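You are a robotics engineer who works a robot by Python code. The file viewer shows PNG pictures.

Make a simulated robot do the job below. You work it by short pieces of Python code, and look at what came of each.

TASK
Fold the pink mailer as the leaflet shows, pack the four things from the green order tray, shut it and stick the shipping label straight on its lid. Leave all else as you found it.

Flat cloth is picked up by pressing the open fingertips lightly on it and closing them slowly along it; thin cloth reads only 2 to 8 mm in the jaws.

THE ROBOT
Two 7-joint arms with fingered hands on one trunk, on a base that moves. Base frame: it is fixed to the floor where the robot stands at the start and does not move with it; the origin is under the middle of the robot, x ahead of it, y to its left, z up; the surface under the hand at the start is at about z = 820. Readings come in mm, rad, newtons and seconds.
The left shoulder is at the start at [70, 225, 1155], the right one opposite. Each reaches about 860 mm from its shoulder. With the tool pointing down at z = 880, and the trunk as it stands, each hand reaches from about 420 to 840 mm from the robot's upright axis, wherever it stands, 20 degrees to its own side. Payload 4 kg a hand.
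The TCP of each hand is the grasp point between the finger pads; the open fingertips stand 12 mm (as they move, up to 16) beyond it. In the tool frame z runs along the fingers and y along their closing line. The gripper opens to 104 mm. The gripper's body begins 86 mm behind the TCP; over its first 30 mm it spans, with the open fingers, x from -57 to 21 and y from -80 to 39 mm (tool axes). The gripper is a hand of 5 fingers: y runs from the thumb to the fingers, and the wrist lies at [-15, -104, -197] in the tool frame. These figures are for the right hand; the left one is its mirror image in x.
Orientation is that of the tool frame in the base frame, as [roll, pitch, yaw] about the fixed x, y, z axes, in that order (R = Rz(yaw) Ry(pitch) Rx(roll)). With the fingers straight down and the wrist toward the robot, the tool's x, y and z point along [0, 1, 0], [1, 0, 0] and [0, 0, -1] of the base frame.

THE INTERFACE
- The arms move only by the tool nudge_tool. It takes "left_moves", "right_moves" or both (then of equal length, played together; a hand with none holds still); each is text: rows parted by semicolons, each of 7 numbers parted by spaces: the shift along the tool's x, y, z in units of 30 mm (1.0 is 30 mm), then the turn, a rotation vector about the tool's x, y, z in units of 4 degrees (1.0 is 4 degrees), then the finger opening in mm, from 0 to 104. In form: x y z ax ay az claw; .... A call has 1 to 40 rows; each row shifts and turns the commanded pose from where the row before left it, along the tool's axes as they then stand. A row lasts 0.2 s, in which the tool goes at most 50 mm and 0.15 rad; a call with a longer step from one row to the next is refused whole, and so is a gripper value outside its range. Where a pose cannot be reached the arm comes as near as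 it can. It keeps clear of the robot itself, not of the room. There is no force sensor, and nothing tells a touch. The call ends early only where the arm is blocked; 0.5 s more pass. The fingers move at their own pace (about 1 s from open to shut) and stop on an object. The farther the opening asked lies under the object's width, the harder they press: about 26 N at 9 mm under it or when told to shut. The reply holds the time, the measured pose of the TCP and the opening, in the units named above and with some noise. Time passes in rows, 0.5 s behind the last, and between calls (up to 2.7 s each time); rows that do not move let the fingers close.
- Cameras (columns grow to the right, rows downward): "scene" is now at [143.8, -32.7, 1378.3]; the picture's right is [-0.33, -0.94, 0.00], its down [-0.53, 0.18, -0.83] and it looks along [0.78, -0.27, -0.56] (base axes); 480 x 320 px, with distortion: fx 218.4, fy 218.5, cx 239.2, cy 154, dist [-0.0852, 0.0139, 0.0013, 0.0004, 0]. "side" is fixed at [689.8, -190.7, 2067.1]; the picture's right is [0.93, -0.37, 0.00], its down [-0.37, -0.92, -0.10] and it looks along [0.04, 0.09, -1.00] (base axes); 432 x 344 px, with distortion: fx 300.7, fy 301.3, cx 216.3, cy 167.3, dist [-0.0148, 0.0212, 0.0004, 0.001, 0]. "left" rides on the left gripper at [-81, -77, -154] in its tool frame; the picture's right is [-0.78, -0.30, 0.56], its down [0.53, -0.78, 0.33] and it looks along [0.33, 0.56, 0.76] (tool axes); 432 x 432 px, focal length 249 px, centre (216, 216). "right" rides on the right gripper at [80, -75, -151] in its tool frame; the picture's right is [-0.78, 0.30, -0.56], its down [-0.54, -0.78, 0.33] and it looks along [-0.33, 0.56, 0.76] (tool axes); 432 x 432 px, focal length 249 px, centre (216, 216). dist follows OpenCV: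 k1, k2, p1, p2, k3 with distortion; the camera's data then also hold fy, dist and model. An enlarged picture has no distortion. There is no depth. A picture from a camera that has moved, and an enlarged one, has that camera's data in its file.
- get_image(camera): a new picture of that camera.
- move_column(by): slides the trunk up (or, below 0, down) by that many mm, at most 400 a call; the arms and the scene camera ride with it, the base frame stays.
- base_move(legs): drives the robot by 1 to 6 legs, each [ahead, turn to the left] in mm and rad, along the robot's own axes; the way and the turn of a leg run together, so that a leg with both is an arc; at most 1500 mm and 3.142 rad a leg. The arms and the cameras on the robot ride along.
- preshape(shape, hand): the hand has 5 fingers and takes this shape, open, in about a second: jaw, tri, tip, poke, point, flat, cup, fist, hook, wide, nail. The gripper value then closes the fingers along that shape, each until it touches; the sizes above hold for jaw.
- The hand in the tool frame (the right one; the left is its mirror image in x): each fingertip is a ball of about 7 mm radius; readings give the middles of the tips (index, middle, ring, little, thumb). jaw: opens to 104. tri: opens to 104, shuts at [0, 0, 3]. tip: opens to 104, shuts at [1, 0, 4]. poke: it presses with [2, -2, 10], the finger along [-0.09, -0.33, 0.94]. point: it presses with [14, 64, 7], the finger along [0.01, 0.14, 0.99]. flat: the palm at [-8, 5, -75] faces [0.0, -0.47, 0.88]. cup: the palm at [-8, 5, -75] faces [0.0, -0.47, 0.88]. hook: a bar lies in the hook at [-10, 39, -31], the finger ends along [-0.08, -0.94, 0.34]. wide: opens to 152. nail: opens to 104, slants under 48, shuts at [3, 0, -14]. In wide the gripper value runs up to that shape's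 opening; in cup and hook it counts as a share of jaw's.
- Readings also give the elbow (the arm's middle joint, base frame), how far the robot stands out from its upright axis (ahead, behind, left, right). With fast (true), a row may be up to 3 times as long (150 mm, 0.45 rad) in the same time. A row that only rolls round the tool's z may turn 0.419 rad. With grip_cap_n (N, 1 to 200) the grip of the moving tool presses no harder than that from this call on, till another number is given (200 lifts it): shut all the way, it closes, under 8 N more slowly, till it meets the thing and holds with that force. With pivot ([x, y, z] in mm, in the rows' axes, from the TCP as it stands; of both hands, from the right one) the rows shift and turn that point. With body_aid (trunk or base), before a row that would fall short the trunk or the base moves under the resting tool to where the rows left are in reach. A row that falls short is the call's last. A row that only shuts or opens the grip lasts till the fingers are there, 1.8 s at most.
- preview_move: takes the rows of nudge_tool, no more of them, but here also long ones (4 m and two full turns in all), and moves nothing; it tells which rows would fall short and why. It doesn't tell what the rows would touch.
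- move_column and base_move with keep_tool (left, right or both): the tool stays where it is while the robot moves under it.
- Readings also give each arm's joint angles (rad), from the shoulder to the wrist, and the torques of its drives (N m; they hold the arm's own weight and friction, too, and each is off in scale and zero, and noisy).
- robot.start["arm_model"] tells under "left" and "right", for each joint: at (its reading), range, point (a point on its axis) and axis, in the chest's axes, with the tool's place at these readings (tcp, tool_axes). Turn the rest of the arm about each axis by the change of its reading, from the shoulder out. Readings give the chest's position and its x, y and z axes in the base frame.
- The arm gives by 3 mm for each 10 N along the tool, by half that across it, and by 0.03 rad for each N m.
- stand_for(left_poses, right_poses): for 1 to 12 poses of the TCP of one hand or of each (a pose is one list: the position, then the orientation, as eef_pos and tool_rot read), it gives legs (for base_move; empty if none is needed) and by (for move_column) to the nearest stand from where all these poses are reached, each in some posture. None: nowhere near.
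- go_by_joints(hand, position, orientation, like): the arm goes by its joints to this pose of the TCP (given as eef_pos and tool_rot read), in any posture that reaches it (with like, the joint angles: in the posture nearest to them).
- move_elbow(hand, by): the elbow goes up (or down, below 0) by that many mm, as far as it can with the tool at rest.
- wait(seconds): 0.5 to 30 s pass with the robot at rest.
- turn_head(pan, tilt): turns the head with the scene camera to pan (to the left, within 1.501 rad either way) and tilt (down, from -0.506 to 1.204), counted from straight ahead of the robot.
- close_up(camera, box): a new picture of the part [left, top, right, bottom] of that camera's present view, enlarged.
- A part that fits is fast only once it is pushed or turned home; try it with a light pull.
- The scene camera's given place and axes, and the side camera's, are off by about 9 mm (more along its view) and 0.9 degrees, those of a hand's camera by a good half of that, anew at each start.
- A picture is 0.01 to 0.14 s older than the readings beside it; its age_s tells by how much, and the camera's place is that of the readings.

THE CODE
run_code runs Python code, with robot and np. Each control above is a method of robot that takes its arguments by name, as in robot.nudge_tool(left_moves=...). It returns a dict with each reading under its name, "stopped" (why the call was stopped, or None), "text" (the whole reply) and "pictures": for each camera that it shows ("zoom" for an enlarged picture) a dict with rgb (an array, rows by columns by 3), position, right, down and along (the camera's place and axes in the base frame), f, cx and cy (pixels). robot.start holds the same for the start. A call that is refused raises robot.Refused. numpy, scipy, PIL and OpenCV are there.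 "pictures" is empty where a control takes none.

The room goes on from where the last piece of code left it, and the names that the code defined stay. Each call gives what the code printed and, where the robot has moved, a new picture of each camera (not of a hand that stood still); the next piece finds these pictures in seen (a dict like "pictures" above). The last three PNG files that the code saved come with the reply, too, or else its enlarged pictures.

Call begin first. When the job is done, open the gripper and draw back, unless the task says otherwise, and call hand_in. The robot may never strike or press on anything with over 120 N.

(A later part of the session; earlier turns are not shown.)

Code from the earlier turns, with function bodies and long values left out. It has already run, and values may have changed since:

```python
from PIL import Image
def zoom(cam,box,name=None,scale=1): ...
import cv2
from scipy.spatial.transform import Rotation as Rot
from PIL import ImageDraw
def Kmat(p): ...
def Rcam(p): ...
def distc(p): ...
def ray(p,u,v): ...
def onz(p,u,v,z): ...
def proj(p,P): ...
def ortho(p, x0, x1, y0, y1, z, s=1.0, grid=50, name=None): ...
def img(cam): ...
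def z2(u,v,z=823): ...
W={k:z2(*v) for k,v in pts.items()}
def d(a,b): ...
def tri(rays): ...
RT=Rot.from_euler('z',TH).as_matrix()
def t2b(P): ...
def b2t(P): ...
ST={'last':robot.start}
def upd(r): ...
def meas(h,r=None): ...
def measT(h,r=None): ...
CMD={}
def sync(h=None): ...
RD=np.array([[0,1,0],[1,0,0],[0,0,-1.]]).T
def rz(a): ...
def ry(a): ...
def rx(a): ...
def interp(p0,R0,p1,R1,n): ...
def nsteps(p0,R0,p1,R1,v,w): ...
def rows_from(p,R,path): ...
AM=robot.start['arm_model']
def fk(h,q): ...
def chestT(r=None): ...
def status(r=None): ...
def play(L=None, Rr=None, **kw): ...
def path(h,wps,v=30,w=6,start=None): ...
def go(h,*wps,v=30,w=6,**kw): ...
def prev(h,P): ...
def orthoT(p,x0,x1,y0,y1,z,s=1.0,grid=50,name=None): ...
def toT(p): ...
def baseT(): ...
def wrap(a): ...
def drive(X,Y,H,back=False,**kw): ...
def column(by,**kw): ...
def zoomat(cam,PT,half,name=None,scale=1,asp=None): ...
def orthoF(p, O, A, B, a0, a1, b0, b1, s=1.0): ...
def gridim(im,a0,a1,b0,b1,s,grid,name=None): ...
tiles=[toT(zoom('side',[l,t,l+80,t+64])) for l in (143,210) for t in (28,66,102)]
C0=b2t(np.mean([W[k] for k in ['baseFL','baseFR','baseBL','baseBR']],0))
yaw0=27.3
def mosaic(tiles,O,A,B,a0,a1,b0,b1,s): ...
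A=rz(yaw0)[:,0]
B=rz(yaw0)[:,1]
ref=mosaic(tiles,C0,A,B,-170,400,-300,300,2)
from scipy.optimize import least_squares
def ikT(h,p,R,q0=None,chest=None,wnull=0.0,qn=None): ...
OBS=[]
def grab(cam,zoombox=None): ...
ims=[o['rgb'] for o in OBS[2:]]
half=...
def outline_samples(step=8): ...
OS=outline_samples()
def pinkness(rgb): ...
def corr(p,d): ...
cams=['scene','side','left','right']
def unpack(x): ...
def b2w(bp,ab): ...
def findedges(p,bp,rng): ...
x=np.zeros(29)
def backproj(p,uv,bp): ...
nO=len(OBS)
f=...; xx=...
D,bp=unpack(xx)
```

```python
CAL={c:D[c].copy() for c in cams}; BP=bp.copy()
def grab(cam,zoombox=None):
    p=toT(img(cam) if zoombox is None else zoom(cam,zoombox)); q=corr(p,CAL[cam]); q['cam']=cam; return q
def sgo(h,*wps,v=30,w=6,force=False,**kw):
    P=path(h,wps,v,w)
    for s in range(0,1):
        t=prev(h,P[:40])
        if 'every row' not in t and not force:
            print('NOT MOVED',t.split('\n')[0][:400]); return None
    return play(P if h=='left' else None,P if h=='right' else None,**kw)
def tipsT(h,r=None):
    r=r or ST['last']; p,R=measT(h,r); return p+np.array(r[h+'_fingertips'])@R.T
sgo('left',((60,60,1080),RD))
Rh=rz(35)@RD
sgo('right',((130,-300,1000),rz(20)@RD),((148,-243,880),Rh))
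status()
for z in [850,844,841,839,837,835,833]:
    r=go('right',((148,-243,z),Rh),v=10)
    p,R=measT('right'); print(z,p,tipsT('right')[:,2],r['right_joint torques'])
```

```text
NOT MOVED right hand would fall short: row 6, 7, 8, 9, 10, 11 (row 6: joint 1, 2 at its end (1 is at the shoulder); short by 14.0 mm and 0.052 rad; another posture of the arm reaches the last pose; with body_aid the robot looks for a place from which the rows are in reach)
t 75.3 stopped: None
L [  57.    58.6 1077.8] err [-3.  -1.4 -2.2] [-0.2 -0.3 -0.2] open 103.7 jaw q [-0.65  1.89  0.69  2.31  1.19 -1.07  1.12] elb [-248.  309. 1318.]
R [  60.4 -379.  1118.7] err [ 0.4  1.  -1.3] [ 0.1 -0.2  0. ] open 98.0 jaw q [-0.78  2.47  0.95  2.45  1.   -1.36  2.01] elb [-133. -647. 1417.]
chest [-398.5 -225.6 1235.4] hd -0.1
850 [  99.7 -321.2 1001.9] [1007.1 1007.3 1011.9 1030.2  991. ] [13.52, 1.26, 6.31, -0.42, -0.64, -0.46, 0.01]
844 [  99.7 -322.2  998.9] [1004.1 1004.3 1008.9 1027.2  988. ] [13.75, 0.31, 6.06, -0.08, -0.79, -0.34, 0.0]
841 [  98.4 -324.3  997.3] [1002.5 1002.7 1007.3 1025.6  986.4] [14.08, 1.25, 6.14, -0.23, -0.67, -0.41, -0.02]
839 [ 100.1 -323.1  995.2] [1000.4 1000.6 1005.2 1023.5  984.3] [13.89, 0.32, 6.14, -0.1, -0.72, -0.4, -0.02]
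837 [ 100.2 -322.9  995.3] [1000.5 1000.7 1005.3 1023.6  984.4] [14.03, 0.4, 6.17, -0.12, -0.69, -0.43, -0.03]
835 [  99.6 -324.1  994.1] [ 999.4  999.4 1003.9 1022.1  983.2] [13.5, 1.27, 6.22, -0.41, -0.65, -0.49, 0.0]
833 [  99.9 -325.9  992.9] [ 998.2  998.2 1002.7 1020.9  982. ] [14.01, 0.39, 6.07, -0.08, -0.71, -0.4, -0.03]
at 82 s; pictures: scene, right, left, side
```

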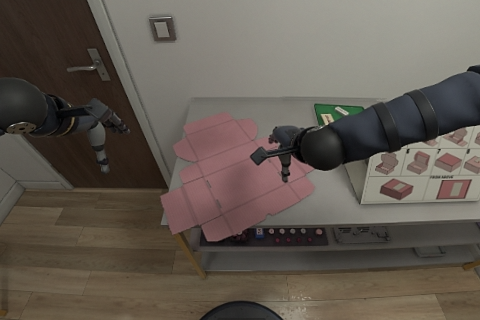

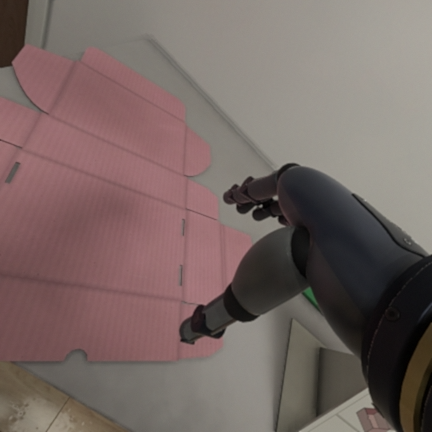

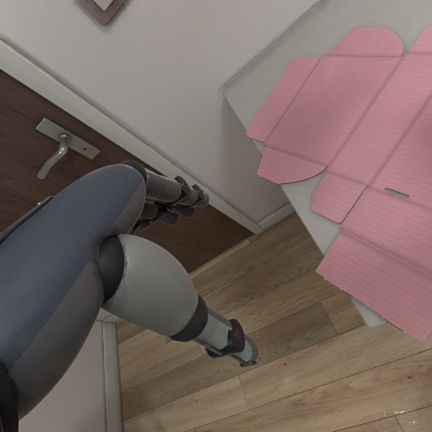

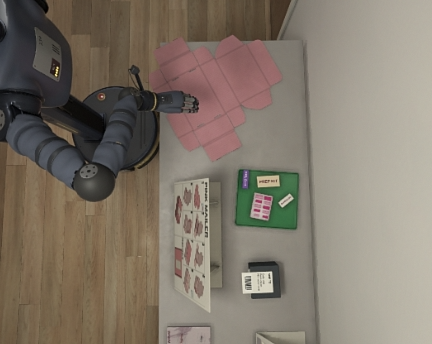

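```python
print(r['text']); print(r.keys())
sync(); status()
def swivels(h,p,R,chest=None,n=25,seed=0):
    rg=np.array(AM[h]['range']); rs=np.random.RandomState(seed); out=[]
    c,C=chest or chestT()
    for i in range(n):
        q0=rg[:,0]+(rg[:,1]-rg[:,0])*(0.15+0.7*rs.rand(7))
        q,e=ikT(h,p,R,q0,chest)
        if e<1.5:
            pts=fk(h,q)[2]; out.append((min((q-rg[:,0]).min(),(rg[:,1]-q).min()),q,c+C@pts[3]))
    return sorted(out,key=lambda t:-t[0])
for m,q,e in swivels('right',(148,-243,840),Rh)[:14]: print('%.2f'%m,np.array2string(q,precision=2),e.round())
```

```text
clock: 82.2
left_eef_pos: [785.2, 548.9, 1077.5]
left_tool_rot: [3.137, 0.0, 1.202]
left_opening: 103.7
left_shape: jaw
left_fingertips: [[-5.1, 58.1, 4.0], [11.2, 59.0, 4.4], [28.2, 60.2, 0.3], [42.7, 57.0, -19.0], [-0.5, -58.3, 1.5]]
left_joint angles: [-0.665, 1.885, 0.717, 2.314, 1.19, -1.079, 1.119]
left_joint torques: [8.32, 7.57, 7.54, -2.85, -0.59, 0.49, 0.07]
left_elbow: [592.2, 890.2, 1315.9]
right_eef_pos: [687.5, 174.9, 992.9]
right_tool_rot: [2.99, 0.018, 1.38]
right_opening: 98.0
right_shape: jaw
right_fingertips: [[6.3, 57.8, 3.4], [-11.2, 58.6, 3.8], [-27.5, 60.5, -0.2], [-42.5, 57.4, -18.8], [0.2, -59.2, 2.0]]
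right_joint angles: [-1.162, 2.557, 0.88, 2.224, 0.642, -1.049, 1.843]
right_joint torques: [14.01, 0.39, 6.07, -0.08, -0.71, -0.4, -0.03]
right_elbow: [432.0, -39.9, 1334.3]
right joints allow a turn about the tool's z of: [0.0, -0.873]
trunk travel left (down, up): [-731.0, 209.0]
robot x, y, heading: [257.6, 446.4, -0.37]
stands out: [573.0, 270.0, 610.0, 471.0]
chest position: [258.0, 446.9, 1234.9]
chest axes: [[0.9331, -0.3596, -0.0002], [0.3596, 0.9331, 0.0], [0.0002, -0.0001, 1.0]]
head pan, tilt: [-0.002, 0.852]
dict_keys(['stopped', 'text', 'clock', 'left_eef_pos', 'left_tool_rot', 'left_opening', 'left_shape', 'left_fingertips', 'left_joint angles', 'left_joint torques', 'left_elbow', 'right_eef_pos', 'right_tool_rot', 'right_opening', 'right_shape', 'right_fingertips', 'right_joint angles', 'right_joint torques', 'right_elbow', "right joints allow a turn about the tool's z of", 'trunk travel left (down, up)', 'robot x, y, heading', 'stands out', 'chest position', 'chest axes', 'head pan, tilt', 'pictures'])
t 82.2 stopped: None
L [  57.1   58.2 1077.5] err [0. 0. 0.] [0. 0. 0.] open 103.7 jaw q [-0.67  1.89  0.72  2.31  1.19 -1.08  1.12] elb [-245.  308. 1316.]
R [  99.9 -325.9  992.9] err [0. 0. 0.] [0. 0. 0.] open 98.0 jaw q [-1.16  2.56  0.88  2.22  0.64 -1.05  1.84] elb [ -62. -618. 1334.]
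chest [-398.5 -225.9 1234.9] hd -0.1
0.83 [ 0.79  0.43 -1.14  1.64  0.6  -1.06  0.48] [-104. -572. 1025.]
0.77 [ 0.68  0.37 -0.97  1.64  0.54 -1.13  0.35] [-123. -554.  998.]
0.75 [ 0.66  0.35 -0.94  1.64  0.53 -1.15  0.33] [-127. -550.  993.]
0.74 [ 0.64  0.34 -0.9   1.64  0.52 -1.16  0.3 ] [-131. -546.  987.]
0.65 [ 0.54  0.25 -0.75  1.64  0.45 -1.22  0.17] [-151. -520.  965.]
0.61 [ 0.5   0.21 -0.68  1.64  0.41 -1.25  0.11] [-160. -506.  956.]
0.58 [ 0.47  0.18 -0.64  1.64  0.39 -1.27  0.07] [-165. -497.  951.]
0.54 [ 0.44  0.13 -0.58  1.64  0.36 -1.28  0.02] [-173. -485.  946.]
0.53 [ 0.44  0.13 -0.58  1.64  0.35 -1.29  0.02] [-173. -484.  945.]
0.45 [ 1.23  0.48 -1.73  1.64 -2.41  0.8  -2.26] [ -46. -587. 1131.]
0.43 [ 1.13  0.49 -1.6   1.64 -2.43  0.86 -2.35] [ -57. -589. 1107.]
0.41 [ 1.05  0.49 -1.48  1.64 -2.45  0.91 -2.43] [ -68. -589. 1086.]
0.27 [ 0.73  0.4  -1.05  1.64 -2.57  1.1  -2.73] [-114. -563. 1011.]
0.22 [ 0.31 -0.18 -0.24  1.64  0.12 -1.37 -0.34] [-212. -388.  932.]
at 82 s; pictures: none, as the robot has not moved
```

```python
class Halt(Exception): pass
def play(L=None,Rr=None,tol=8,**kw):
    paths={h:P for h,P in (('left',L),('right',Rr)) if P}
    n=max(len(P) for P in paths.values())
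    for h in paths: paths[h]=list(paths[h])+[paths[h][-1]]*(n-len(paths[h]))
    for s in range(0,n,40):
        args={h+'_moves':rows_from(CMD[h][0],CMD[h][1],P[s:s+40]) for h,P in paths.items()}
        r=upd(robot.nudge_tool(**args,**kw))
        for h,P in paths.items(): CMD[h]=list(P[min(n,s+40)-1])
        bad=r['stopped']
        for h in paths:
            p,R=measT(h); e=np.linalg.norm(p-CMD[h][0]); ea=np.degrees(Rot.from_matrix(R@CMD[h][1].T).magnitude())
            if e>tol or ea>tol/2: bad=f'{bad} {h} off by {p-CMD[h][0]} {ea:.1f}deg'
        if bad:
            status()
            for h in paths: sync(h)
            raise Halt(bad)
    return r
def check(L=None,Rr=None):
    paths={h:P for h,P in (('left',L),('right',Rr)) if P}
    for h,P in paths.items():
        Q=P if len(P)<=40 else [P[int(round(i))] for i in np.linspace(0,len(P)-1,40)]
        t=prev(h,Q)
        if 'every row' not in t: raise Halt('NOT MOVED '+t.split('\n')[0][:400])
def splay(L=None,Rr=None,**kw):
    check(L,Rr); return play(L,Rr,**kw)
def sgo(h,*wps,v=30,w=6,**kw):
    P=path(h,wps,v,w); return splay(P if h=='left' else None,P if h=='right' else None,**kw)
QN=np.array([0.75,0.5,-1.0,1.7,0.6,-1.0,0.4])
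def gbj(h,p,R,like=None):
    if like is None:
        like,e=ikT(h,p,R,QN)
        if e>2: raise Halt(f'no ik {e}')
    r=upd(robot.go_by_joints(hand=h,position=[float(a) for a in t2b(p)],orientation=[float(a) for a in Rot.from_matrix(RT@R).as_euler('xyz')],like=[float(a) for a in like]))
    if r['stopped']: sync(h); raise Halt(r['stopped'])
    CMD[h][0]=np.array(p,float); CMD[h][1]=R
    return r
for h,p,R in [('right',(130,-300,990),rz(20)@RD),('left',(80,40,1000),rz(-10)@RD)]:
    q,e=ikT(h,p,R,QN); c,C=chestT(); print(np.array2string(q,precision=2),e,c+fk(h,q)[2][3]@C.T)
    gbj(h,p,R,q)
status()
```

```text
[ 0.9   0.53 -0.91  1.99  0.66 -1.54  0.72] 0.0009642122451442884 [ -91.9 -603.2 1061.9]
[ 0.69  1.17 -0.69  2.23  0.93 -1.29  0.73] 0.00165212659484534 [-226.9  296.9 1136.7]
t 90.2 stopped: None
L [ 83.7  36.7 999.1] err [ 3.7 -3.3 -0.9] [ 0.3  0.2 -0.1] open 103.8 jaw q [-0.76  2.12  0.45  2.23  0.94 -0.68  1.26] elb [-190.  276. 1352.]
R [ 131.4 -301.4  988.3] err [ 1.4 -1.4 -1.7] [ 0.2  0.3 -0.1] open 98.0 jaw q [ 0.88  0.52 -0.89  1.99  0.65 -1.55  0.7 ] elb [ -89. -601. 1060.]
chest [-396.2 -228.3 1236.3] hd -0.1
at 90 s; pictures: scene, right, left, side
```

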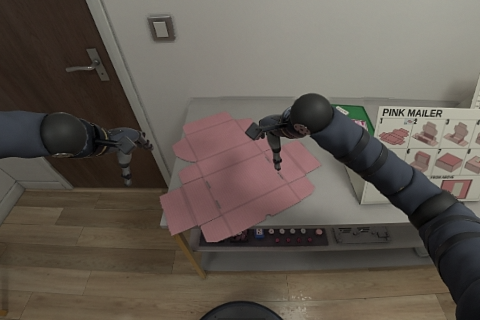

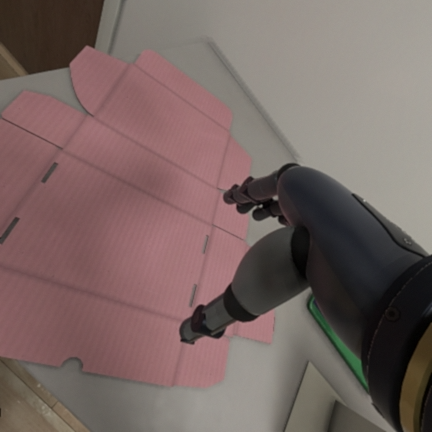

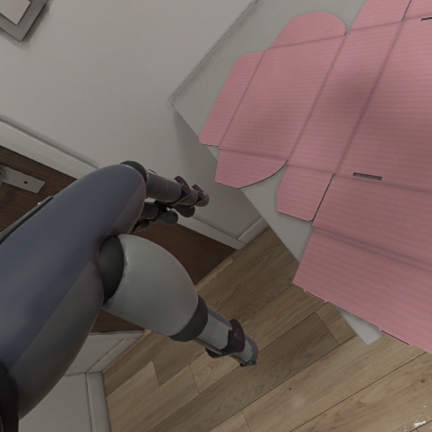

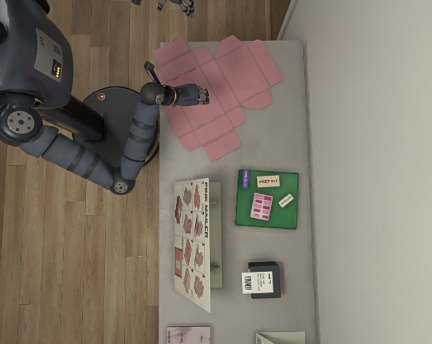

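```python
def elbow(h,by):
    r=upd(robot.move_elbow(hand=h,by=float(by))); return r
elbow('left',-250); status()
Rh=rz(35)@RD
sgo('right',((148,-243,870),Rh))
status()
for z in [846,842,840,838,836,834,832]:
    r=sgo('right',((148,-243,z),Rh),v=10)
    p,R=measT('right'); print(z,p,tipsT('right')[:,2],r['right_joint torques'])
```

```text
t 91.5 stopped: None
L [ 79.9  41.3 999.6] err [-0.1  1.3 -0.4] [0.  0.  0.1] open 103.8 jaw q [-1.14  1.9   0.95  2.23  0.98 -0.91  1.03] elb [-211.  305. 1275.]
R [ 129.5 -298.9  990.1] err [-0.5  1.1  0.1] [0.1 0.1 0.1] open 98.0 jaw q [ 0.89  0.51 -0.89  1.99  0.65 -1.55  0.7 ] elb [ -91. -600. 1057.]
chest [-399.  -226.2 1234.6] hd -0.1
t 93.1 stopped: None
L [  80.    39.9 1000.5] err [ 0.  -0.1  0.5] [-0.  -0.   0.1] open 103.8 jaw q [-1.14  1.9   0.95  2.23  0.98 -0.91  1.04] elb [-213.  309. 1276.]
R [ 150.4 -243.9  870.3] err [ 2.4 -0.9  0.3] [-0.1 -0.  -0.1] open 98.0 jaw q [ 0.78  0.41 -1.03  1.68  0.61 -1.17  0.42] elb [-107. -565. 1020.]
chest [-399.1 -226.6 1234.6] hd -0.1
846 [ 149.  -242.7  845.3] [841.9 841.5 845.5 864.2 843.3] [14.21, -0.34, 6.21, 5.35, -0.16, 0.63, -0.03]
842 [ 149.9 -243.   842.9] [839.6 839.2 843.2 861.8 840.8] [14.19, -0.82, 5.92, 5.03, -0.27, 0.67, -0.07]
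840 [ 148.2 -242.9  840.9] [837.6 837.2 841.3 859.9 838.8] [14.54, -0.74, 5.99, 5.02, -0.17, 0.63, -0.06]
838 [ 148.6 -241.7  838.2] [834.9 834.5 838.6 857.2 836.1] [14.78, -0.76, 5.95, 5.05, -0.14, 0.64, -0.05]
836 [ 148.2 -243.9  836.5] [833.2 832.8 836.9 855.5 834.4] [14.18, 0.11, 5.98, 5.46, -0.26, 0.68, 0.0]
834 [ 148.8 -242.9  835.1] [831.8 831.4 835.5 854.1 833. ] [14.46, -0.65, 5.67, 5.03, -0.25, 0.57, 0.02]
832 [ 147.9 -241.9  834.1] [831.2 830.8 834.9 853.5 831.6] [12.78, 1.1, 5.26, 4.38, -0.31, 0.25, -0.05]
at 98 s; pictures: scene, right, left, side
```

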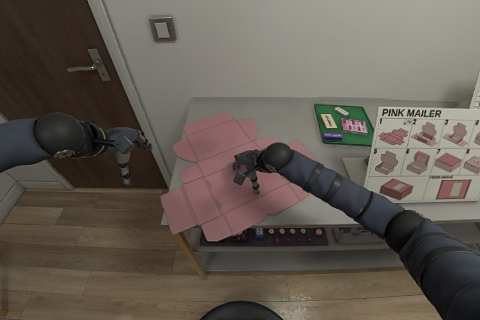

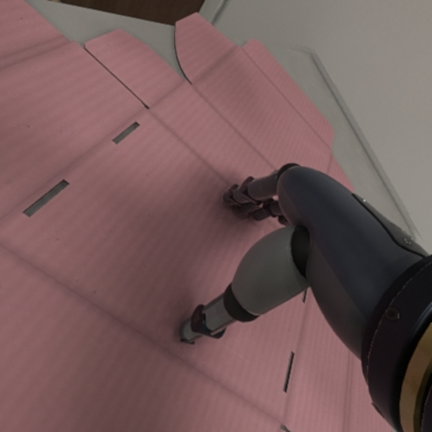

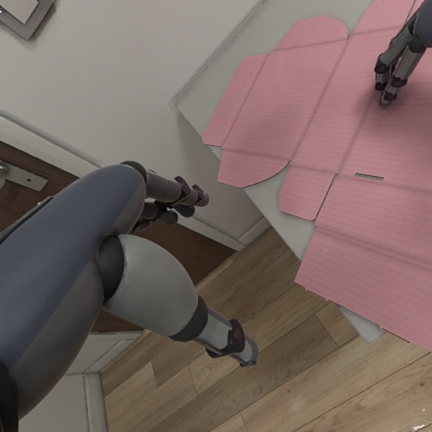

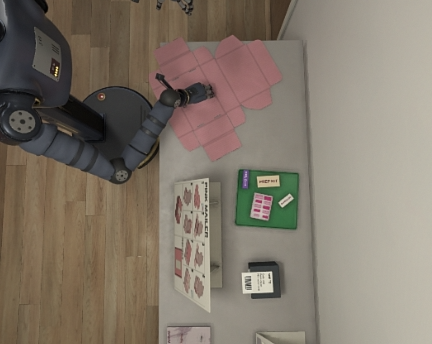

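```python
r=sgo('right',((148,-243,829.5),Rh),v=10)
print(measT('right')[0],tipsT('right')[:,2],r['right_joint torques'])
r=sgo('right',((104,-105,829.5),rz(-27.4)@Rh),v=8,w=2)
status(); print(tipsT('right'),r['right_joint torques'])
```

```text
[ 148.5 -242.2  832.5] [830.1 830.8 833.7 852.2 829.5] [11.45, 1.15, 4.45, 3.11, -0.21, -0.06, -0.07]
t 102.6 stopped: None
L [  78.6   39.7 1000.6] err [-1.4 -0.3  0.6] [-0.  -0.   0.1] open 103.8 jaw q [-1.14  1.9   0.94  2.23  0.98 -0.9   1.04] elb [-209.  304. 1275.]
R [ 104.  -106.4  835.7] err [ 0.  -1.4  6.2] [ 0.  -0.9 -0.3] open 98.1 jaw q [ 0.68 -0.04 -1.18  1.47  0.04 -1.45  1.07] elb [-116. -419.  986.]
chest [-399.4 -225.9 1236.2] hd -0.1
[[ 160.6  -92.8  833.2]
 [ 163.3 -109.1  832.4]
 [ 167.5 -126.   836.9]
 [ 166.  -141.3  855.5]
 [  45.3 -113.7  832.8]] [9.34, -6.22, 2.39, 3.9, 0.59, 0.32, 0.0]
at 103 s; pictures: scene, right, side
```

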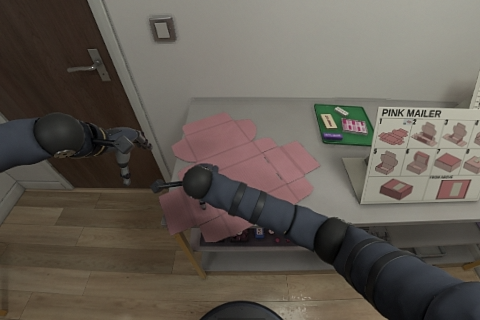

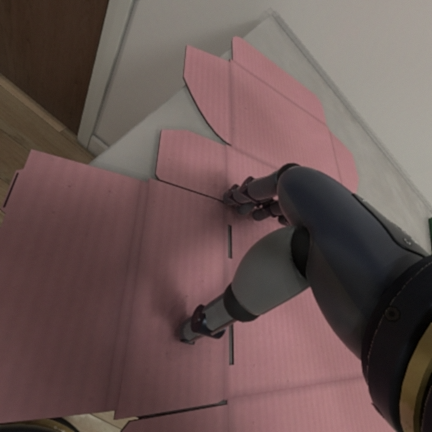

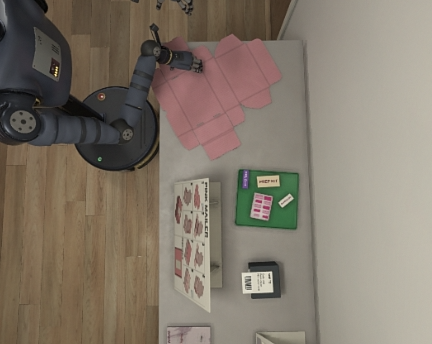

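```python
def jac(h,r=None):
    r=r or ST['last']; q=np.array(r[h+'_joint angles']); c,C=chestT(r)
    t,Q,pts,axs=fk(h,q)
    return np.r_[C@np.cross(axs,(t-pts)/1000).T,C@axs.T]
Rc=CMD['right'][1]
for z in [829.5,832,835,838,842,850,860]:
    r=go('right',((104,-105,z),Rc),v=10,tol=12)
    p,R=measT('right'); print(z,p,tipsT('right')[:,2],r['right_joint torques'])
np.set_printoptions(precision=3);print(jac('right'));np.set_printoptions(precision=1)
```

```text
829.5 [ 103.9 -106.1  835.7] [833.2 832.4 836.9 855.5 832.8] [9.15, -5.97, 2.44, 4.45, 0.64, 0.36, 0.0]
832 [ 105.  -104.8  833.7] [830.8 830.7 834.6 853.3 831.1] [11.52, -5.4, 3.56, 4.36, 0.29, 0.39, -0.05]
835 [ 104.2 -104.2  835.5] [831.8 831.6 835.4 854.1 833.8] [13.82, -6.2, 5.0, 5.3, -0.55, 0.3, -0.07]
838 [ 103.4 -105.1  838. ] [834.3 833.7 837.9 856.6 836.3] [13.86, -5.83, 4.9, 5.66, -0.56, 0.12, -0.07]
842 [ 104.2 -104.8  842.2] [838.5 837.9 842.1 860.8 840.5] [13.82, -6.16, 4.86, 5.58, -0.57, 0.13, -0.06]
850 [ 105.1 -104.9  852. ] [848.3 847.7 851.9 870.6 850.3] [14.11, -5.88, 5.12, 5.15, -0.57, 0.15, -0.07]
860 [ 104.8 -105.7  859.3] [855.6 855.  859.2 877.9 857.6] [14.14, -5.97, 5.2, 5.53, -0.59, 0.15, -0.07]
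[[ 0.375  0.241  0.238 -0.156 -0.192  0.054  0.007]
 [-0.    -0.571 -0.049  0.226  0.076  0.206  0.037]
 [ 0.432 -0.249  0.229  0.285 -0.086  0.057  0.009]
 [-0.001 -0.717  0.697  0.679  0.271  0.77   0.592]
 [-1.     0.001  0.027 -0.349  0.937 -0.349  0.079]
 [ 0.    -0.697 -0.717  0.646  0.221  0.534 -0.802]]
at 106 s; pictures: scene, right, side
```

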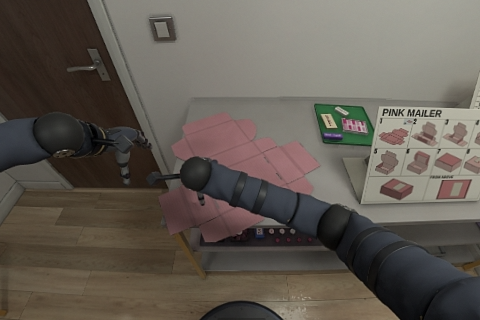

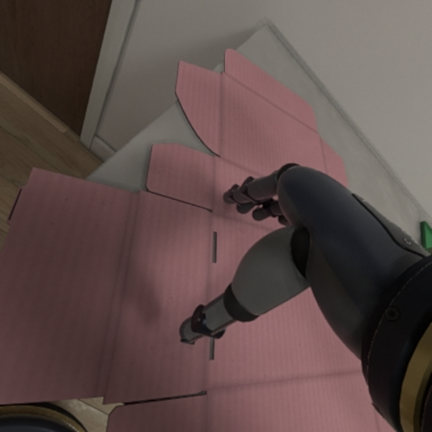

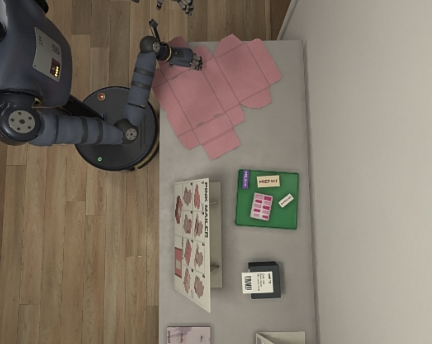

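```python
OBS.append(grab('right')); OBS[-1]=toT(seen['right']); OBS[-1]['cam']='right'
OBS.pop()
nO=len(OBS)
for it,rng in enumerate([6,5]):
    D,bp=unpack(xx)
    E=[findedges(corr(corr(o,D[o['cam']]),xx[29+6*j:35+6*j]),bp,rng) for j,o in enumerate(OBS)]
    g=lambda v: np.r_[f(v),(v[26]-823.8)/0.1]
    xx=least_squares(g,xx,loss='soft_l1',f_scale=1.5).x
D,bp=unpack(xx); CAL={c:D[c].copy() for c in cams}
np.set_printoptions(precision=2); print(D,bp,bp[4]*1000); np.set_printoptions(precision=1)
ZT=821.0; ZM=822.5
def mir(P,s): return [(a,b*s) for a,b in P]
PAN={'base':(None,None,None,[(-77,-121),(-77,121),(77,121),(77,-121)]),
 'F':('base',(-77,0),(0,1,0),[(-77,-118),(-150,-118),(-150,-11),(-140,0),(-150,11),(-150,118),(-77,118)]),
 'B':('base',(77,0),(0,-1,0),[(77,-118),(150.5,-118),(150.5,118),(77,118)]),
 'LID':('B',(150.5,0),(0,-1,0),[(150.5,-110),(300,-110),(300,110),(150.5,110)]),
 'TK':('LID',(300,0),(0,-1,0),[(300,-105),(348,-105),(362,-98),(368,-84),(368,84),(362,98),(348,105),(300,105)])}
for s,n in ((1,'L'),(-1,'R')):
    ax=(s,0,0)
    PAN['EF'+n]=('F',(0,118*s),ax,mir([(-149,118),(-145,166),(-132,190),(-84,190),(-80,186),(-80,118)],s))
    PAN['EB'+n]=('B',(0,118*s),ax,mir([(149,118),(145,166),(132,190),(84,190),(80,186),(80,118)],s))
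    PAN['S'+n]=('base',(0,121*s),ax,mir([(-78,121),(-79,194),(79,194),(78,121)],s))
    PAN['P'+n]=('S'+n,(0,194*s),ax,mir([(-74.5,194),(-74.3,200.5),(74.3,200.5),(74.5,194)],s))
    PAN['I'+n]=('P'+n,(0,200.5*s),ax,mir([(-74.3,200.5),(-71,272),(71,272),(74.3,200.5)],s))
    PAN['D'+n]=('LID',(0,110*s),ax,mir([(152.5,110),(155,121),(168,141),(196,162),(216,174),(271,174),(294,110)],s))
BOX={'X':bp[0],'Y':bp[1],'yaw':bp[3],'Z':ZM,'rx':0.,'ry':0.}
BOX.update({k:0. for k in PAN if k!='base'})
def ptf(n,S=None):
    S=S or BOX
    if n=='base': return rz(S['yaw'])@ry(S['ry'])@rx(S['rx']),np.array([S['X'],S['Y'],S['Z']])
    par,hp,ax,_=PAN[n]; R,t=ptf(par,S); hp=np.array([*hp,0.]); Ri=Rot.from_rotvec(np.array(ax)*np.radians(S[n])).as_matrix()
    return R@Ri,R@(hp-Ri@hp)+t
def pp(n,a,b,c=0,S=None):
    R,t=ptf(n,S); return R@np.array([a,b,c],float)+t
def overlay(p,name=None,scale=2,S=None,extra=None,only=None,wire=True):
    I=Image.fromarray(p['rgb']); I=I.resize((int(I.width*scale),int(I.height*scale)),Image.LANCZOS); d=ImageDraw.Draw(I,'RGBA')
    if wire:
      for n in (only or PAN):
        R,t=ptf(n,S); P=np.array([(a,b,0) for a,b in PAN[n][3]],float)@R.T+t
        for A_,B_ in zip(P,np.roll(P,-1,0)):
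            uv=(proj(p,A_+np.linspace(0,1,6)[:,None]*(B_-A_))+.5)*scale
            if np.abs(uv).max()<5000: d.line([tuple(u) for u in uv],fill=(0,255,255,150))
    if extra is not None:
        for u in (proj(p,extra)+.5)*scale: d.ellipse([u[0]-3,u[1]-3,u[0]+3,u[1]+3],outline=(255,255,0,255))
    if name: I.save(name)
    return I
def view(cam,PT,half):
    p=grab(cam); c=proj(p,[PT])[0]
    H,Wd=p['rgb'].shape[:2]; a=H/Wd; half=min(half,Wd/2)
    l=np.clip(c[0]-half,0,Wd-2*half); t=np.clip(c[1]-half*a,0,H-2*half*a)
    return grab(cam,[float(l),float(t),float(l+2*half),float(t+2*half*a)])
def fingers(): return np.r_[tipsT('left'),tipsT('right')]
V={}
def look(c=None,hs=110,hd=85,wire=True,cams=('scene','side')):
    c=pp('base',30,0,30) if c is None else c
    for k in cams:
        V[k]=view(k,c,{'scene':hs,'side':hd}.get(k,216)); overlay(V[k],k+'_v.png',extra=fingers(),wire=wire)
look()
```

```text
{'scene': array([ 3.33,  8.2 , -2.2 , -0.12,  0.55, -0.17]), 'side': array([-4.56, -6.13, -1.88,  0.05,  0.03, -0.12]), 'left': array([ 2.31, -0.58,  5.26,  0.16,  0.13, -0.05]), 'right': array([  1.53,   5.09, -18.4 ,   0.15,   0.26,  -0.08])} [ 148.76 -242.56  823.8    27.4     1.  ] 1002.3363640673974
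at 106 s; pictures: scene_v.png, side_v.png
```

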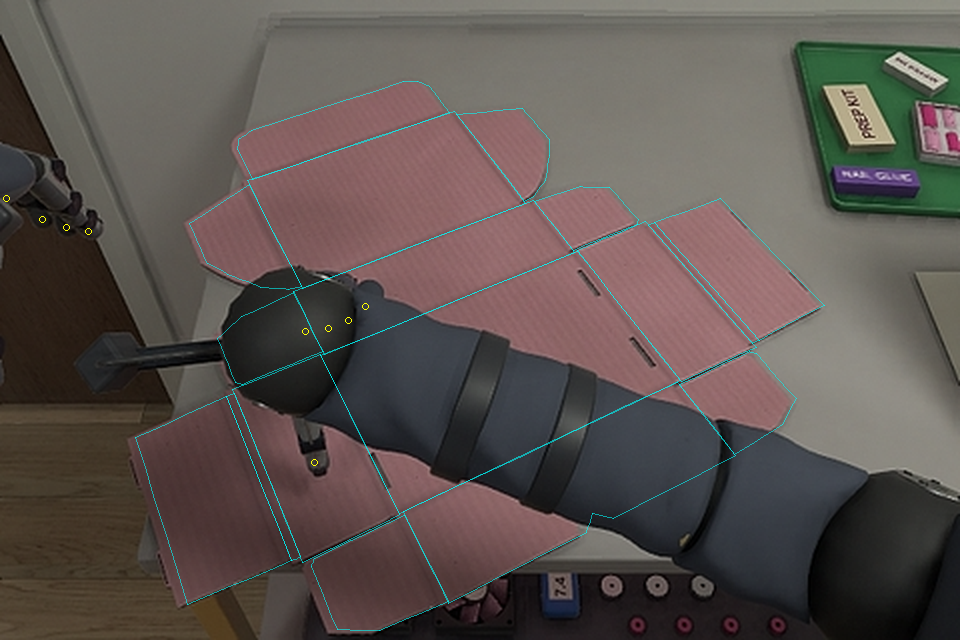

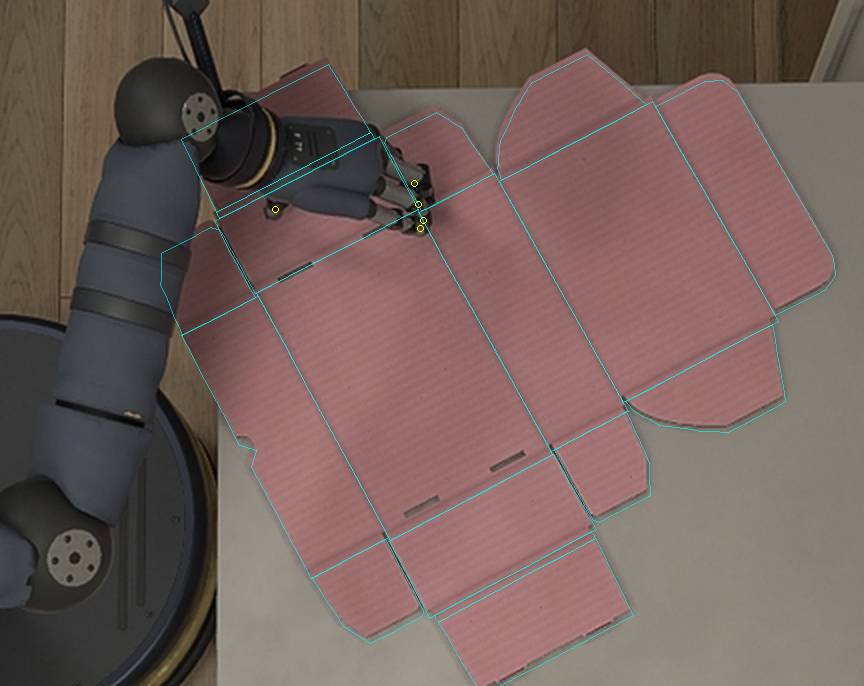

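```python
def shape(h,s,g=None):
    r=upd(robot.preshape(shape=s,hand=h)); CMD[h][2]=152. if s=='wide' else 104.
    if g is not None: go(h,(None,None,g))
    return ST['last']
def tcp_for(tip,R,off): return np.array(tip,float)-R@np.array(off,float)
# automatic silhouette fit of chosen parameters
def edge_samples(names,step=7):
    out=[]
    for n in names:
        P=np.array(PAN[n][3],float); cen=P.mean(0)
        for A_,B_ in zip(P,np.roll(P,-1,0)):
            L=np.linalg.norm(B_-A_)
            if L<8: continue
            t=(B_-A_)/L; nr=np.array([-t[1],t[0]]); nr*=np.sign(nr@((A_+B_)/2-cen))
            k=max(1,int(L/step))
            for i in range(k): out.append((n,np.r_[A_+(B_-A_)*(i+.5)/k,0],np.r_[t,0],np.r_[nr,0]))
    return out
def autofit(views,keys,names=None,rngs=(14,8,5,4),S=None,verbose=True):
    S=S if S is not None else BOX
    ES=edge_samples(names or list(PAN)); nm=np.array([e[0] for e in ES]); A3=np.array([e[1] for e in ES]); T3=np.array([e[2] for e in ES]); N3=np.array([e[3] for e in ES])
    def world(S):
        Pw=np.zeros_like(A3);Tw=Pw.copy();Nw=Pw.copy()
        for n in set(nm):
            R,t=ptf(n,S); m=nm==n; Pw[m]=A3[m]@R.T+t; Tw[m]=T3[m]@R.T; Nw[m]=N3[m]@R.T
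        return Pw,Tw,Nw
    pks=[cv2.GaussianBlur(pinkness(p['rgb']),(0,0),0.7) for p in views]
    x0=np.array([S[k] for k in keys],float)
    for rng in rngs:
        Pw,Tw,Nw=world(S); M=[]
        for p,pk in zip(views,pks):
            u=proj(p,Pw); tt=proj(p,Pw+Tw)-u; nn=proj(p,Pw+Nw)-u
            n2=np.c_[-tt[:,1],tt[:,0]]; n2/=np.linalg.norm(n2,axis=1)[:,None]+1e-9; n2*=np.sign((n2*nn).sum(1))[:,None]
            sc=p['f']/np.linalg.norm(Pw-p['position'],axis=1); ts=np.linspace(-rng,rng,41)
            uv=(u[:,None,:]+n2[:,None,:]*(ts[None,:]*sc[:,None])[...,None]).astype(np.float32)
            v=cv2.remap(pk,uv[...,0],uv[...,1],cv2.INTER_LINEAR); H,Wd=pk.shape
            hi=v[:,:5].mean(1); lo=v[:,-5:].mean(1); mid=(hi+lo)/2
            ok=(hi>0.15)&(lo<0.07)&(uv.min((1,2))>2)&(uv[...,0].max(1)<Wd-3)&(uv[...,1].max(1)<H-3)
            k=np.argmax(v<mid[:,None],1); idx=np.where(ok&(k>0))[0]
            M.append((idx,(uv[idx,k[idx]]+uv[idx,k[idx]-1])/2,n2[idx],sc[idx]))
        def f(x):
            S2=dict(S); S2.update(zip(keys,x)); Pw,_,_=world(S2)
            return np.concatenate([((proj(p,Pw[i])-e)*n).sum(1)/s for p,(i,e,n,s) in zip(views,M) if len(i)]+[(x-x0)*0.02])
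        s=least_squares(f,[S[k] for k in keys],loss='cauchy',f_scale=max(1.5,rng/4)); S.update(zip(keys,s.x))
    if verbose: print({k:round(float(S[k]),1) for k in keys},'n',[len(m[0]) for m in M],'med',round(float(np.median(np.abs(s.fun))),2))
autofit([V['scene'],V['side']],['X','Y','yaw'])
sgo('right',((120,-300,900),rz(30)@RD))
shape('right','flat'); ft=np.array(ST['last']['right_fingertips']); print(ft)
Rf=rz(30)@ry(-8)@RD
tip=pp('base',40,-20); 
sgo('right',(tcp_for([tip[0],tip[1],850],Rf,ft[1]),Rf))
t0=np.array(ST['last']['right_joint torques'])
r=sgo('right',(tcp_for([tip[0],tip[1],824],Rf,ft[1]),Rf),v=8,tol=12); print(tipsT('right'),r['right_joint torques']-t0)
r=sgo('right',(tcp_for([tip[0],tip[1]+40,824],Rf,ft[1]),Rf),v=6,tol=12); print(tipsT('right'),r['right_joint torques']-t0)
look(); autofit([V['scene'],V['side']],['X','Y','yaw'])
```

```text
{'X': 146.8, 'Y': -237.0, 'yaw': 27.2} n [211, 234] med 0.5
[[ 11.1  94.8 -23.8]
 [-10.9 103.5 -16.7]
 [-32.3  93.9 -20. ]
 [-52.4  70.6 -30.2]
 [ 49.2  51.1 -43.7]]
[[ 171.8 -219.6  832.2]
 [ 192.7 -233.6  829.1]
 [ 196.6 -257.   831.9]
 [ 184.5 -288.1  837.7]
 [ 121.9 -216.7  848.4]] [-1.2 -0.1 -0.6 -0.3 -0.  -0.   0. ]
[[ 172.8 -182.7  831.6]
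 [ 193.3 -197.5  828.5]
 [ 197.4 -220.2  831.4]
 [ 186.9 -252.5  836.5]
 [ 121.7 -179.2  847.6]] [-1.3 -2.3 -1.8 -0.3  0.2 -0.2 -0. ]
{'X': 146.9, 'Y': -225.8, 'yaw': 27.1} n [227, 240] med 0.5
at 113 s; pictures: scene, right, side, scene_v.png, side_v.png
```

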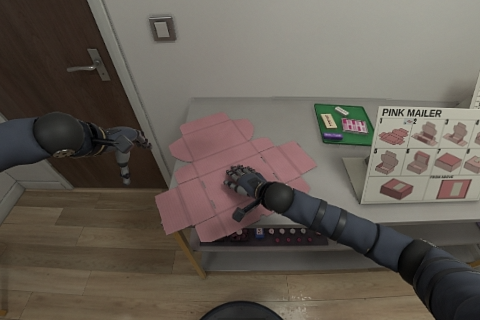

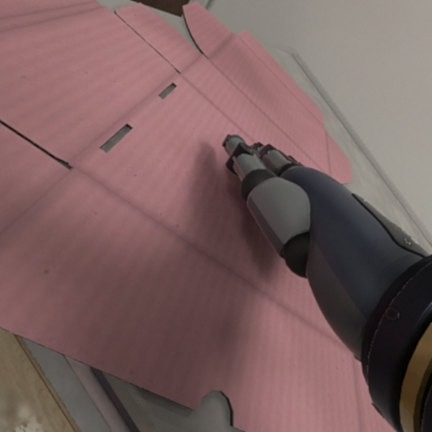

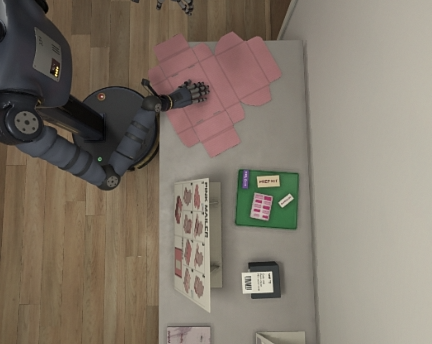

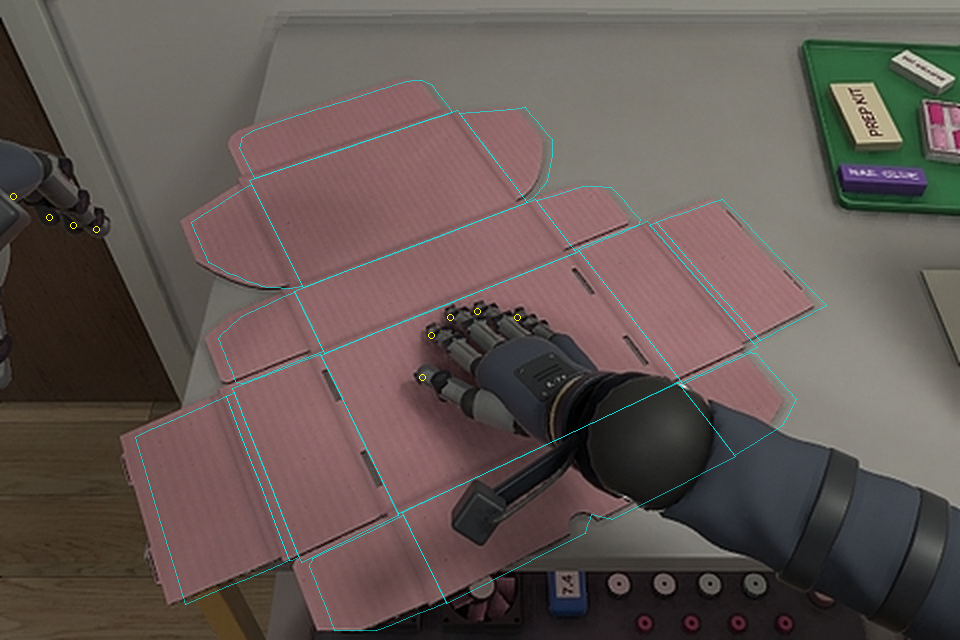

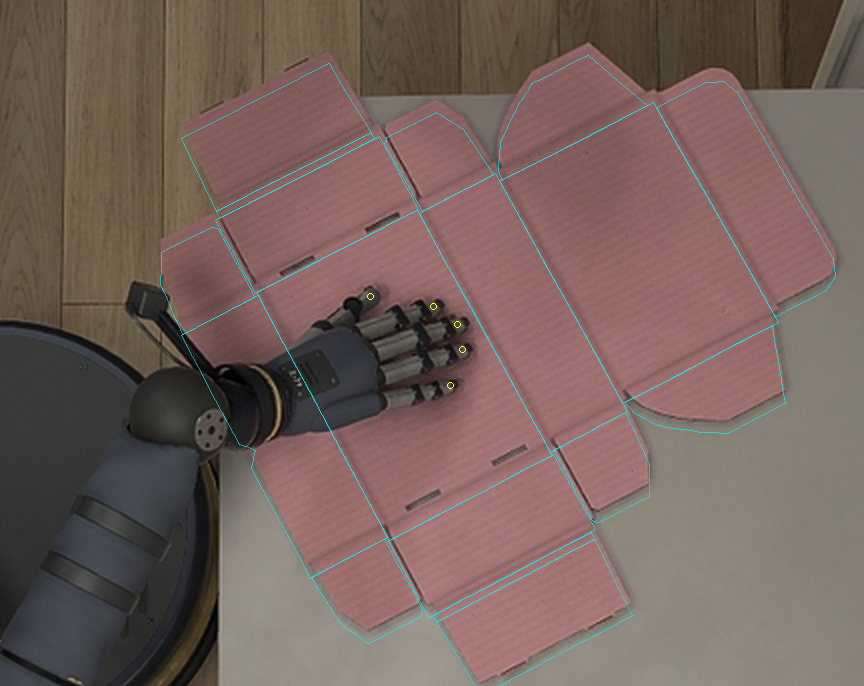

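```python
p0=CMD['right'][0].copy()
r=sgo('right',(p0+[0,0,-9],Rf),v=5,tol=20); print(tipsT('right'),r['right_joint torques']-t0)
r=sgo('right',(p0+[0,45,-9],Rf),v=6,tol=20); print(tipsT('right'),r['right_joint torques']-t0)
def refit(keys=('X','Y','yaw'),rngs=(25,14,8,5,4),names=None,**kw):
    look(**kw); autofit([V['scene'],V['side']],list(keys),names=names,rngs=rngs)
    for k in ('scene','side'): overlay(V[k],k+'_v.png',extra=fingers())
BOX['Y']+=20
refit()
```

```text
[[ 173.3 -180.7  827.1]
 [ 194.8 -194.3  826.9]
 [ 197.5 -218.6  827.5]
 [ 186.4 -250.9  831.6]
 [ 121.1 -177.7  842.3]] [-4.5 -1.4 -3.5 -1.8  0.8 -0.9 -0.1]
[[ 173.7 -137.9  830.4]
 [ 194.6 -152.1  828.6]
 [ 196.9 -174.7  830.5]
 [ 185.3 -206.6  837.1]
 [ 122.  -134.1  846. ]] [-4.5 -4.3 -4.8 -2.1  1.2 -0.7 -0.2]
{'X': 145.7, 'Y': -209.1, 'yaw': 26.9} n [239, 233] med 0.5
at 116 s; pictures: scene, right, side, scene_v.png, side_v.png
```

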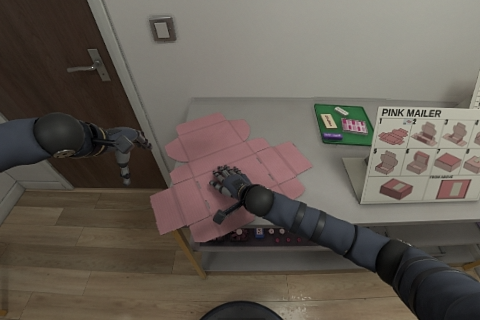

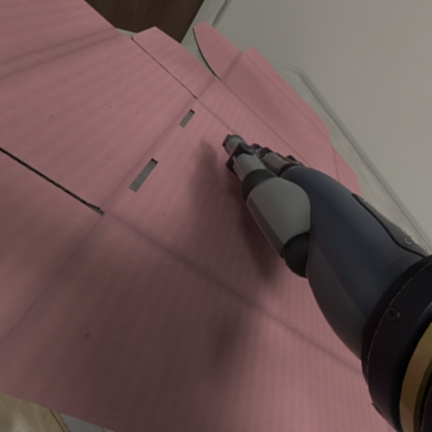

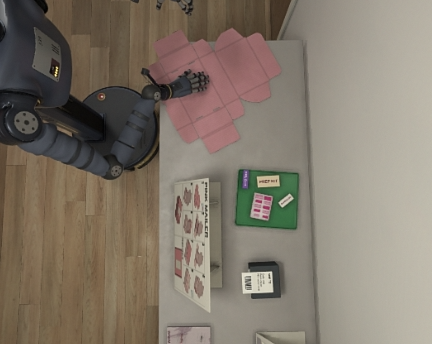

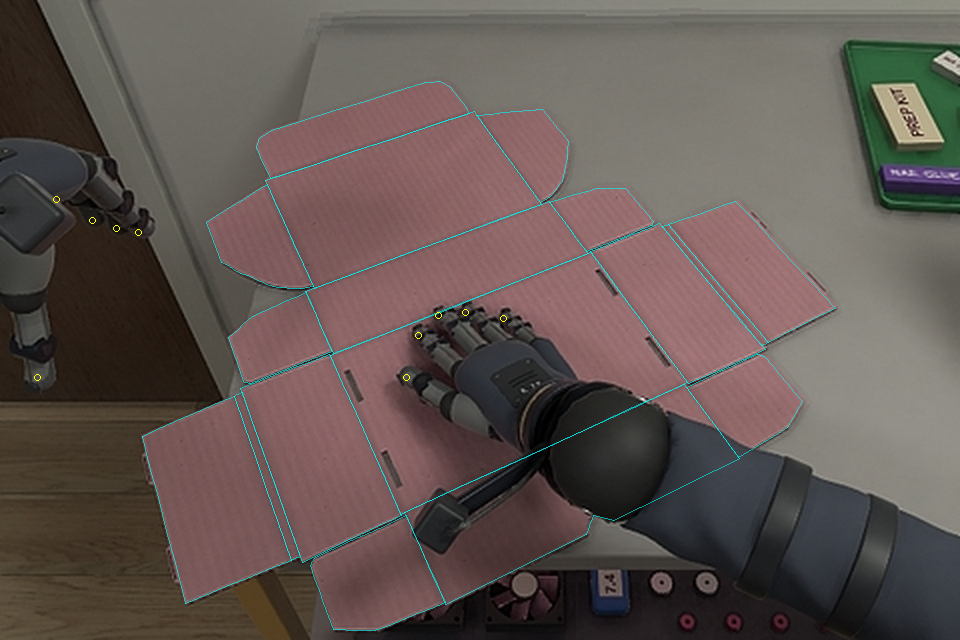

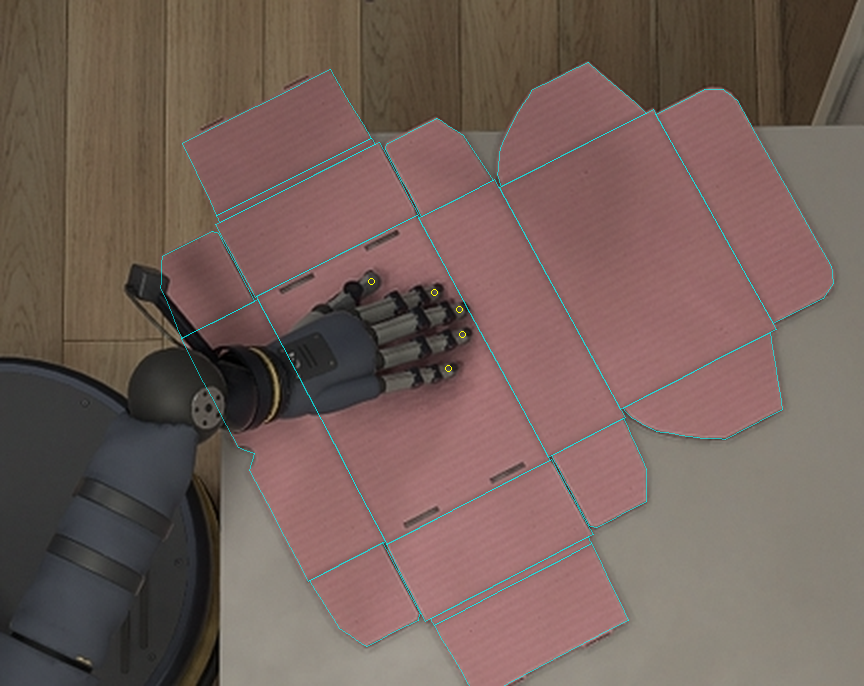

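```python
sgo('right',(CMD['right'][0]+[0,0,60],Rf),v=15,tol=12)
sgo('right',((60,-400,980),rz(20)@RD))
shape('right','jaw')
p=V['side']
for u,v in [(520,132),(860,126),(222,520),(222,680)]: print('table edge',onz(p,u/2-.5,v/2-.5,821))
def Rtool(z,y):
    z=np.array(z,float);z/=np.linalg.norm(z);y=np.array(y,float);y-=z*(y@z);y/=np.linalg.norm(y)
    return np.c_[np.cross(y,z),y,z]
def dirv(yaw,pitch=0): return rz(yaw)@ry(pitch)@np.array([1.,0,0])
g0=pp('IL',50,254); print(g0)
S1=dict(BOX); S1.update(X=105,Y=-110,yaw=0); g1=pp('IL',50,254,S=S1)
c,C=chestT()
for dz in (0,-120):
  for sg in (1,-1):
    for gp,yw in ((g0,-55),(g1,-82)):
        sw=swivels('left',gp,Rtool(dirv(yw),(0,0,sg)),chest=(c+[0,0,dz],C),n=12)
        print(dz,sg,yw,[('%.2f'%m,np.array2string(q,precision=1),e.round()) for m,q,e in sw[:2]])
```

```text
table edge [248.8   7.6 821. ]
table edge [541.1   8.1 821. ]
table edge [  -6.8 -328.6  821. ]
table edge [  -6.5 -464.1  821. ]
[ 75.4  40.1 822.5]
0 1 -55 [('0.14', '[ 0.4  0.5 -0.7  0.4  0.1  1.9  0.7]', array([-208.,  138.,  959.])), ('0.13', '[ 0.3  0.4 -0.2  0.4 -0.3  1.9  0.8]', array([-214.,  121.,  949.]))]
0 1 -82 []
0 -1 -55 [('0.83', '[-0.2  0.7 -0.1  1.7 -1.6  0.9 -1.2]', array([-353.,  222.,  992.])), ('0.83', '[ 0.   1.1 -0.6  1.7 -1.1  0.5 -1.3]', array([-306.,  288., 1075.]))]
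0 -1 -82 [('0.38', '[ 0.9  0.8 -1.2  0.4 -0.8  1.5 -2.1]', array([-128.,  210., 1077.])), ('0.38', '[ 0.8  0.7 -1.   0.4 -0.9  1.5 -2.1]', array([-131.,  208., 1070.]))]
-120 1 -55 [('0.62', '[ 0.1  0.8 -0.4  1.3  0.1  1.4  0.8]', array([-296.,  221.,  871.])), ('0.59', '[-0.   0.5  0.   1.3 -0.3  1.4  1.1]', array([-312.,  148.,  819.]))]
-120 1 -82 []
-120 -1 -55 [('0.54', '[ 0.3  1.4 -0.9  2.   2.2 -0.4  2. ]', array([-296.,  324., 1065.])), ('0.54', '[-0.2  0.8  0.1  2.  -1.6  1.  -0.9]', array([-355.,  247.,  898.]))]
-120 -1 -82 [('0.64', '[ 1.   1.1 -1.3  1.  -0.7  1.4 -1.8]', array([-175.,  279., 1030.])), ('0.60', '[ 0.9  1.1 -1.1  1.  -0.8  1.4 -1.8]', array([-179.,  277., 1015.]))]
at 121 s; pictures: scene, right, side
```

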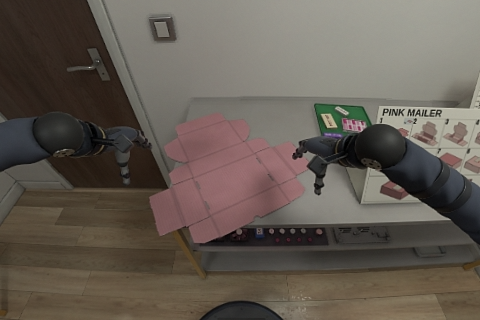

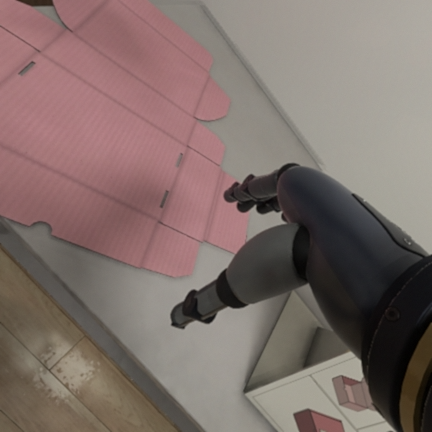

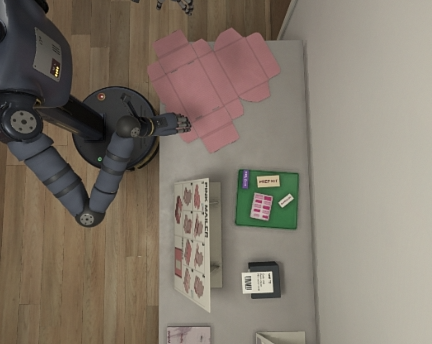

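```python
Rg=Rtool(dirv(-55),(0,0,-1))
sgo('left',((0,200,1020),None))
q,e=ikT('left',(0,170,960),Rg,np.array([0.1,1.0,-0.5,1.7,-1.2,0.6,-1.3])); print(np.array2string(q,precision=2),e)
gbj('left',(0,170,960),Rg,q); status()
g0=pp('IL',48,255)
sgo('left',(g0-Rg[:,2]*70+[0,0,60],Rg,40),(g0-Rg[:,2]*60,Rg,40))
status(); print(tipsT('left'))
look(c=g0,hs=70,hd=50)
```

```text
[-0.66  0.93  0.62  1.84 -1.22  1.18 -1.26] 0.0023634388241810006
t 126.4 stopped: None
L [  0.1 169.9 959.7] err [ 0.1 -0.1 -0.3] [ 0.  -0.1  0.1] open 103.8 jaw q [-0.65  0.92  0.61  1.84 -1.23  1.19 -1.26] elb [-430.  270. 1074.]
R [  61.1 -398.9  980.5] err [1.1 1.1 0.5] [ 0.2 -0.3  0. ] open 98.3 jaw q [ 0.7   0.92 -0.79  2.29  0.78 -1.41  0.72] elb [-184. -708. 1084.]
chest [-398.2 -225.5 1236.1] hd -0.1
t 128.3 stopped: None
L [ 38.3  89.1 819.8] err [-0.4 -0.  -2.7] [-0.2 -0.2  0. ] open 37.4 jaw q [-0.34  0.78  0.07  1.66 -1.42  0.94 -1.37] elb [-383.  231. 1008.]
R [  61.2 -398.8  980.5] err [1.2 1.2 0.5] [ 0.2 -0.3  0.2] open 98.3 jaw q [ 0.7   0.92 -0.79  2.29  0.78 -1.41  0.72] elb [-184. -708. 1084.]
chest [-398.2 -225.5 1236.1] hd -0.1
[[ 45.2  88.4 792.9]
 [ 31.6  79.9 793.3]
 [ 16.8  73.6 793.7]
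 [ -4.2  74.  789.6]
 [ 40.6  87.4 846.7]]
at 128 s; pictures: scene, left, side, scene_v.png, side_v.png
```

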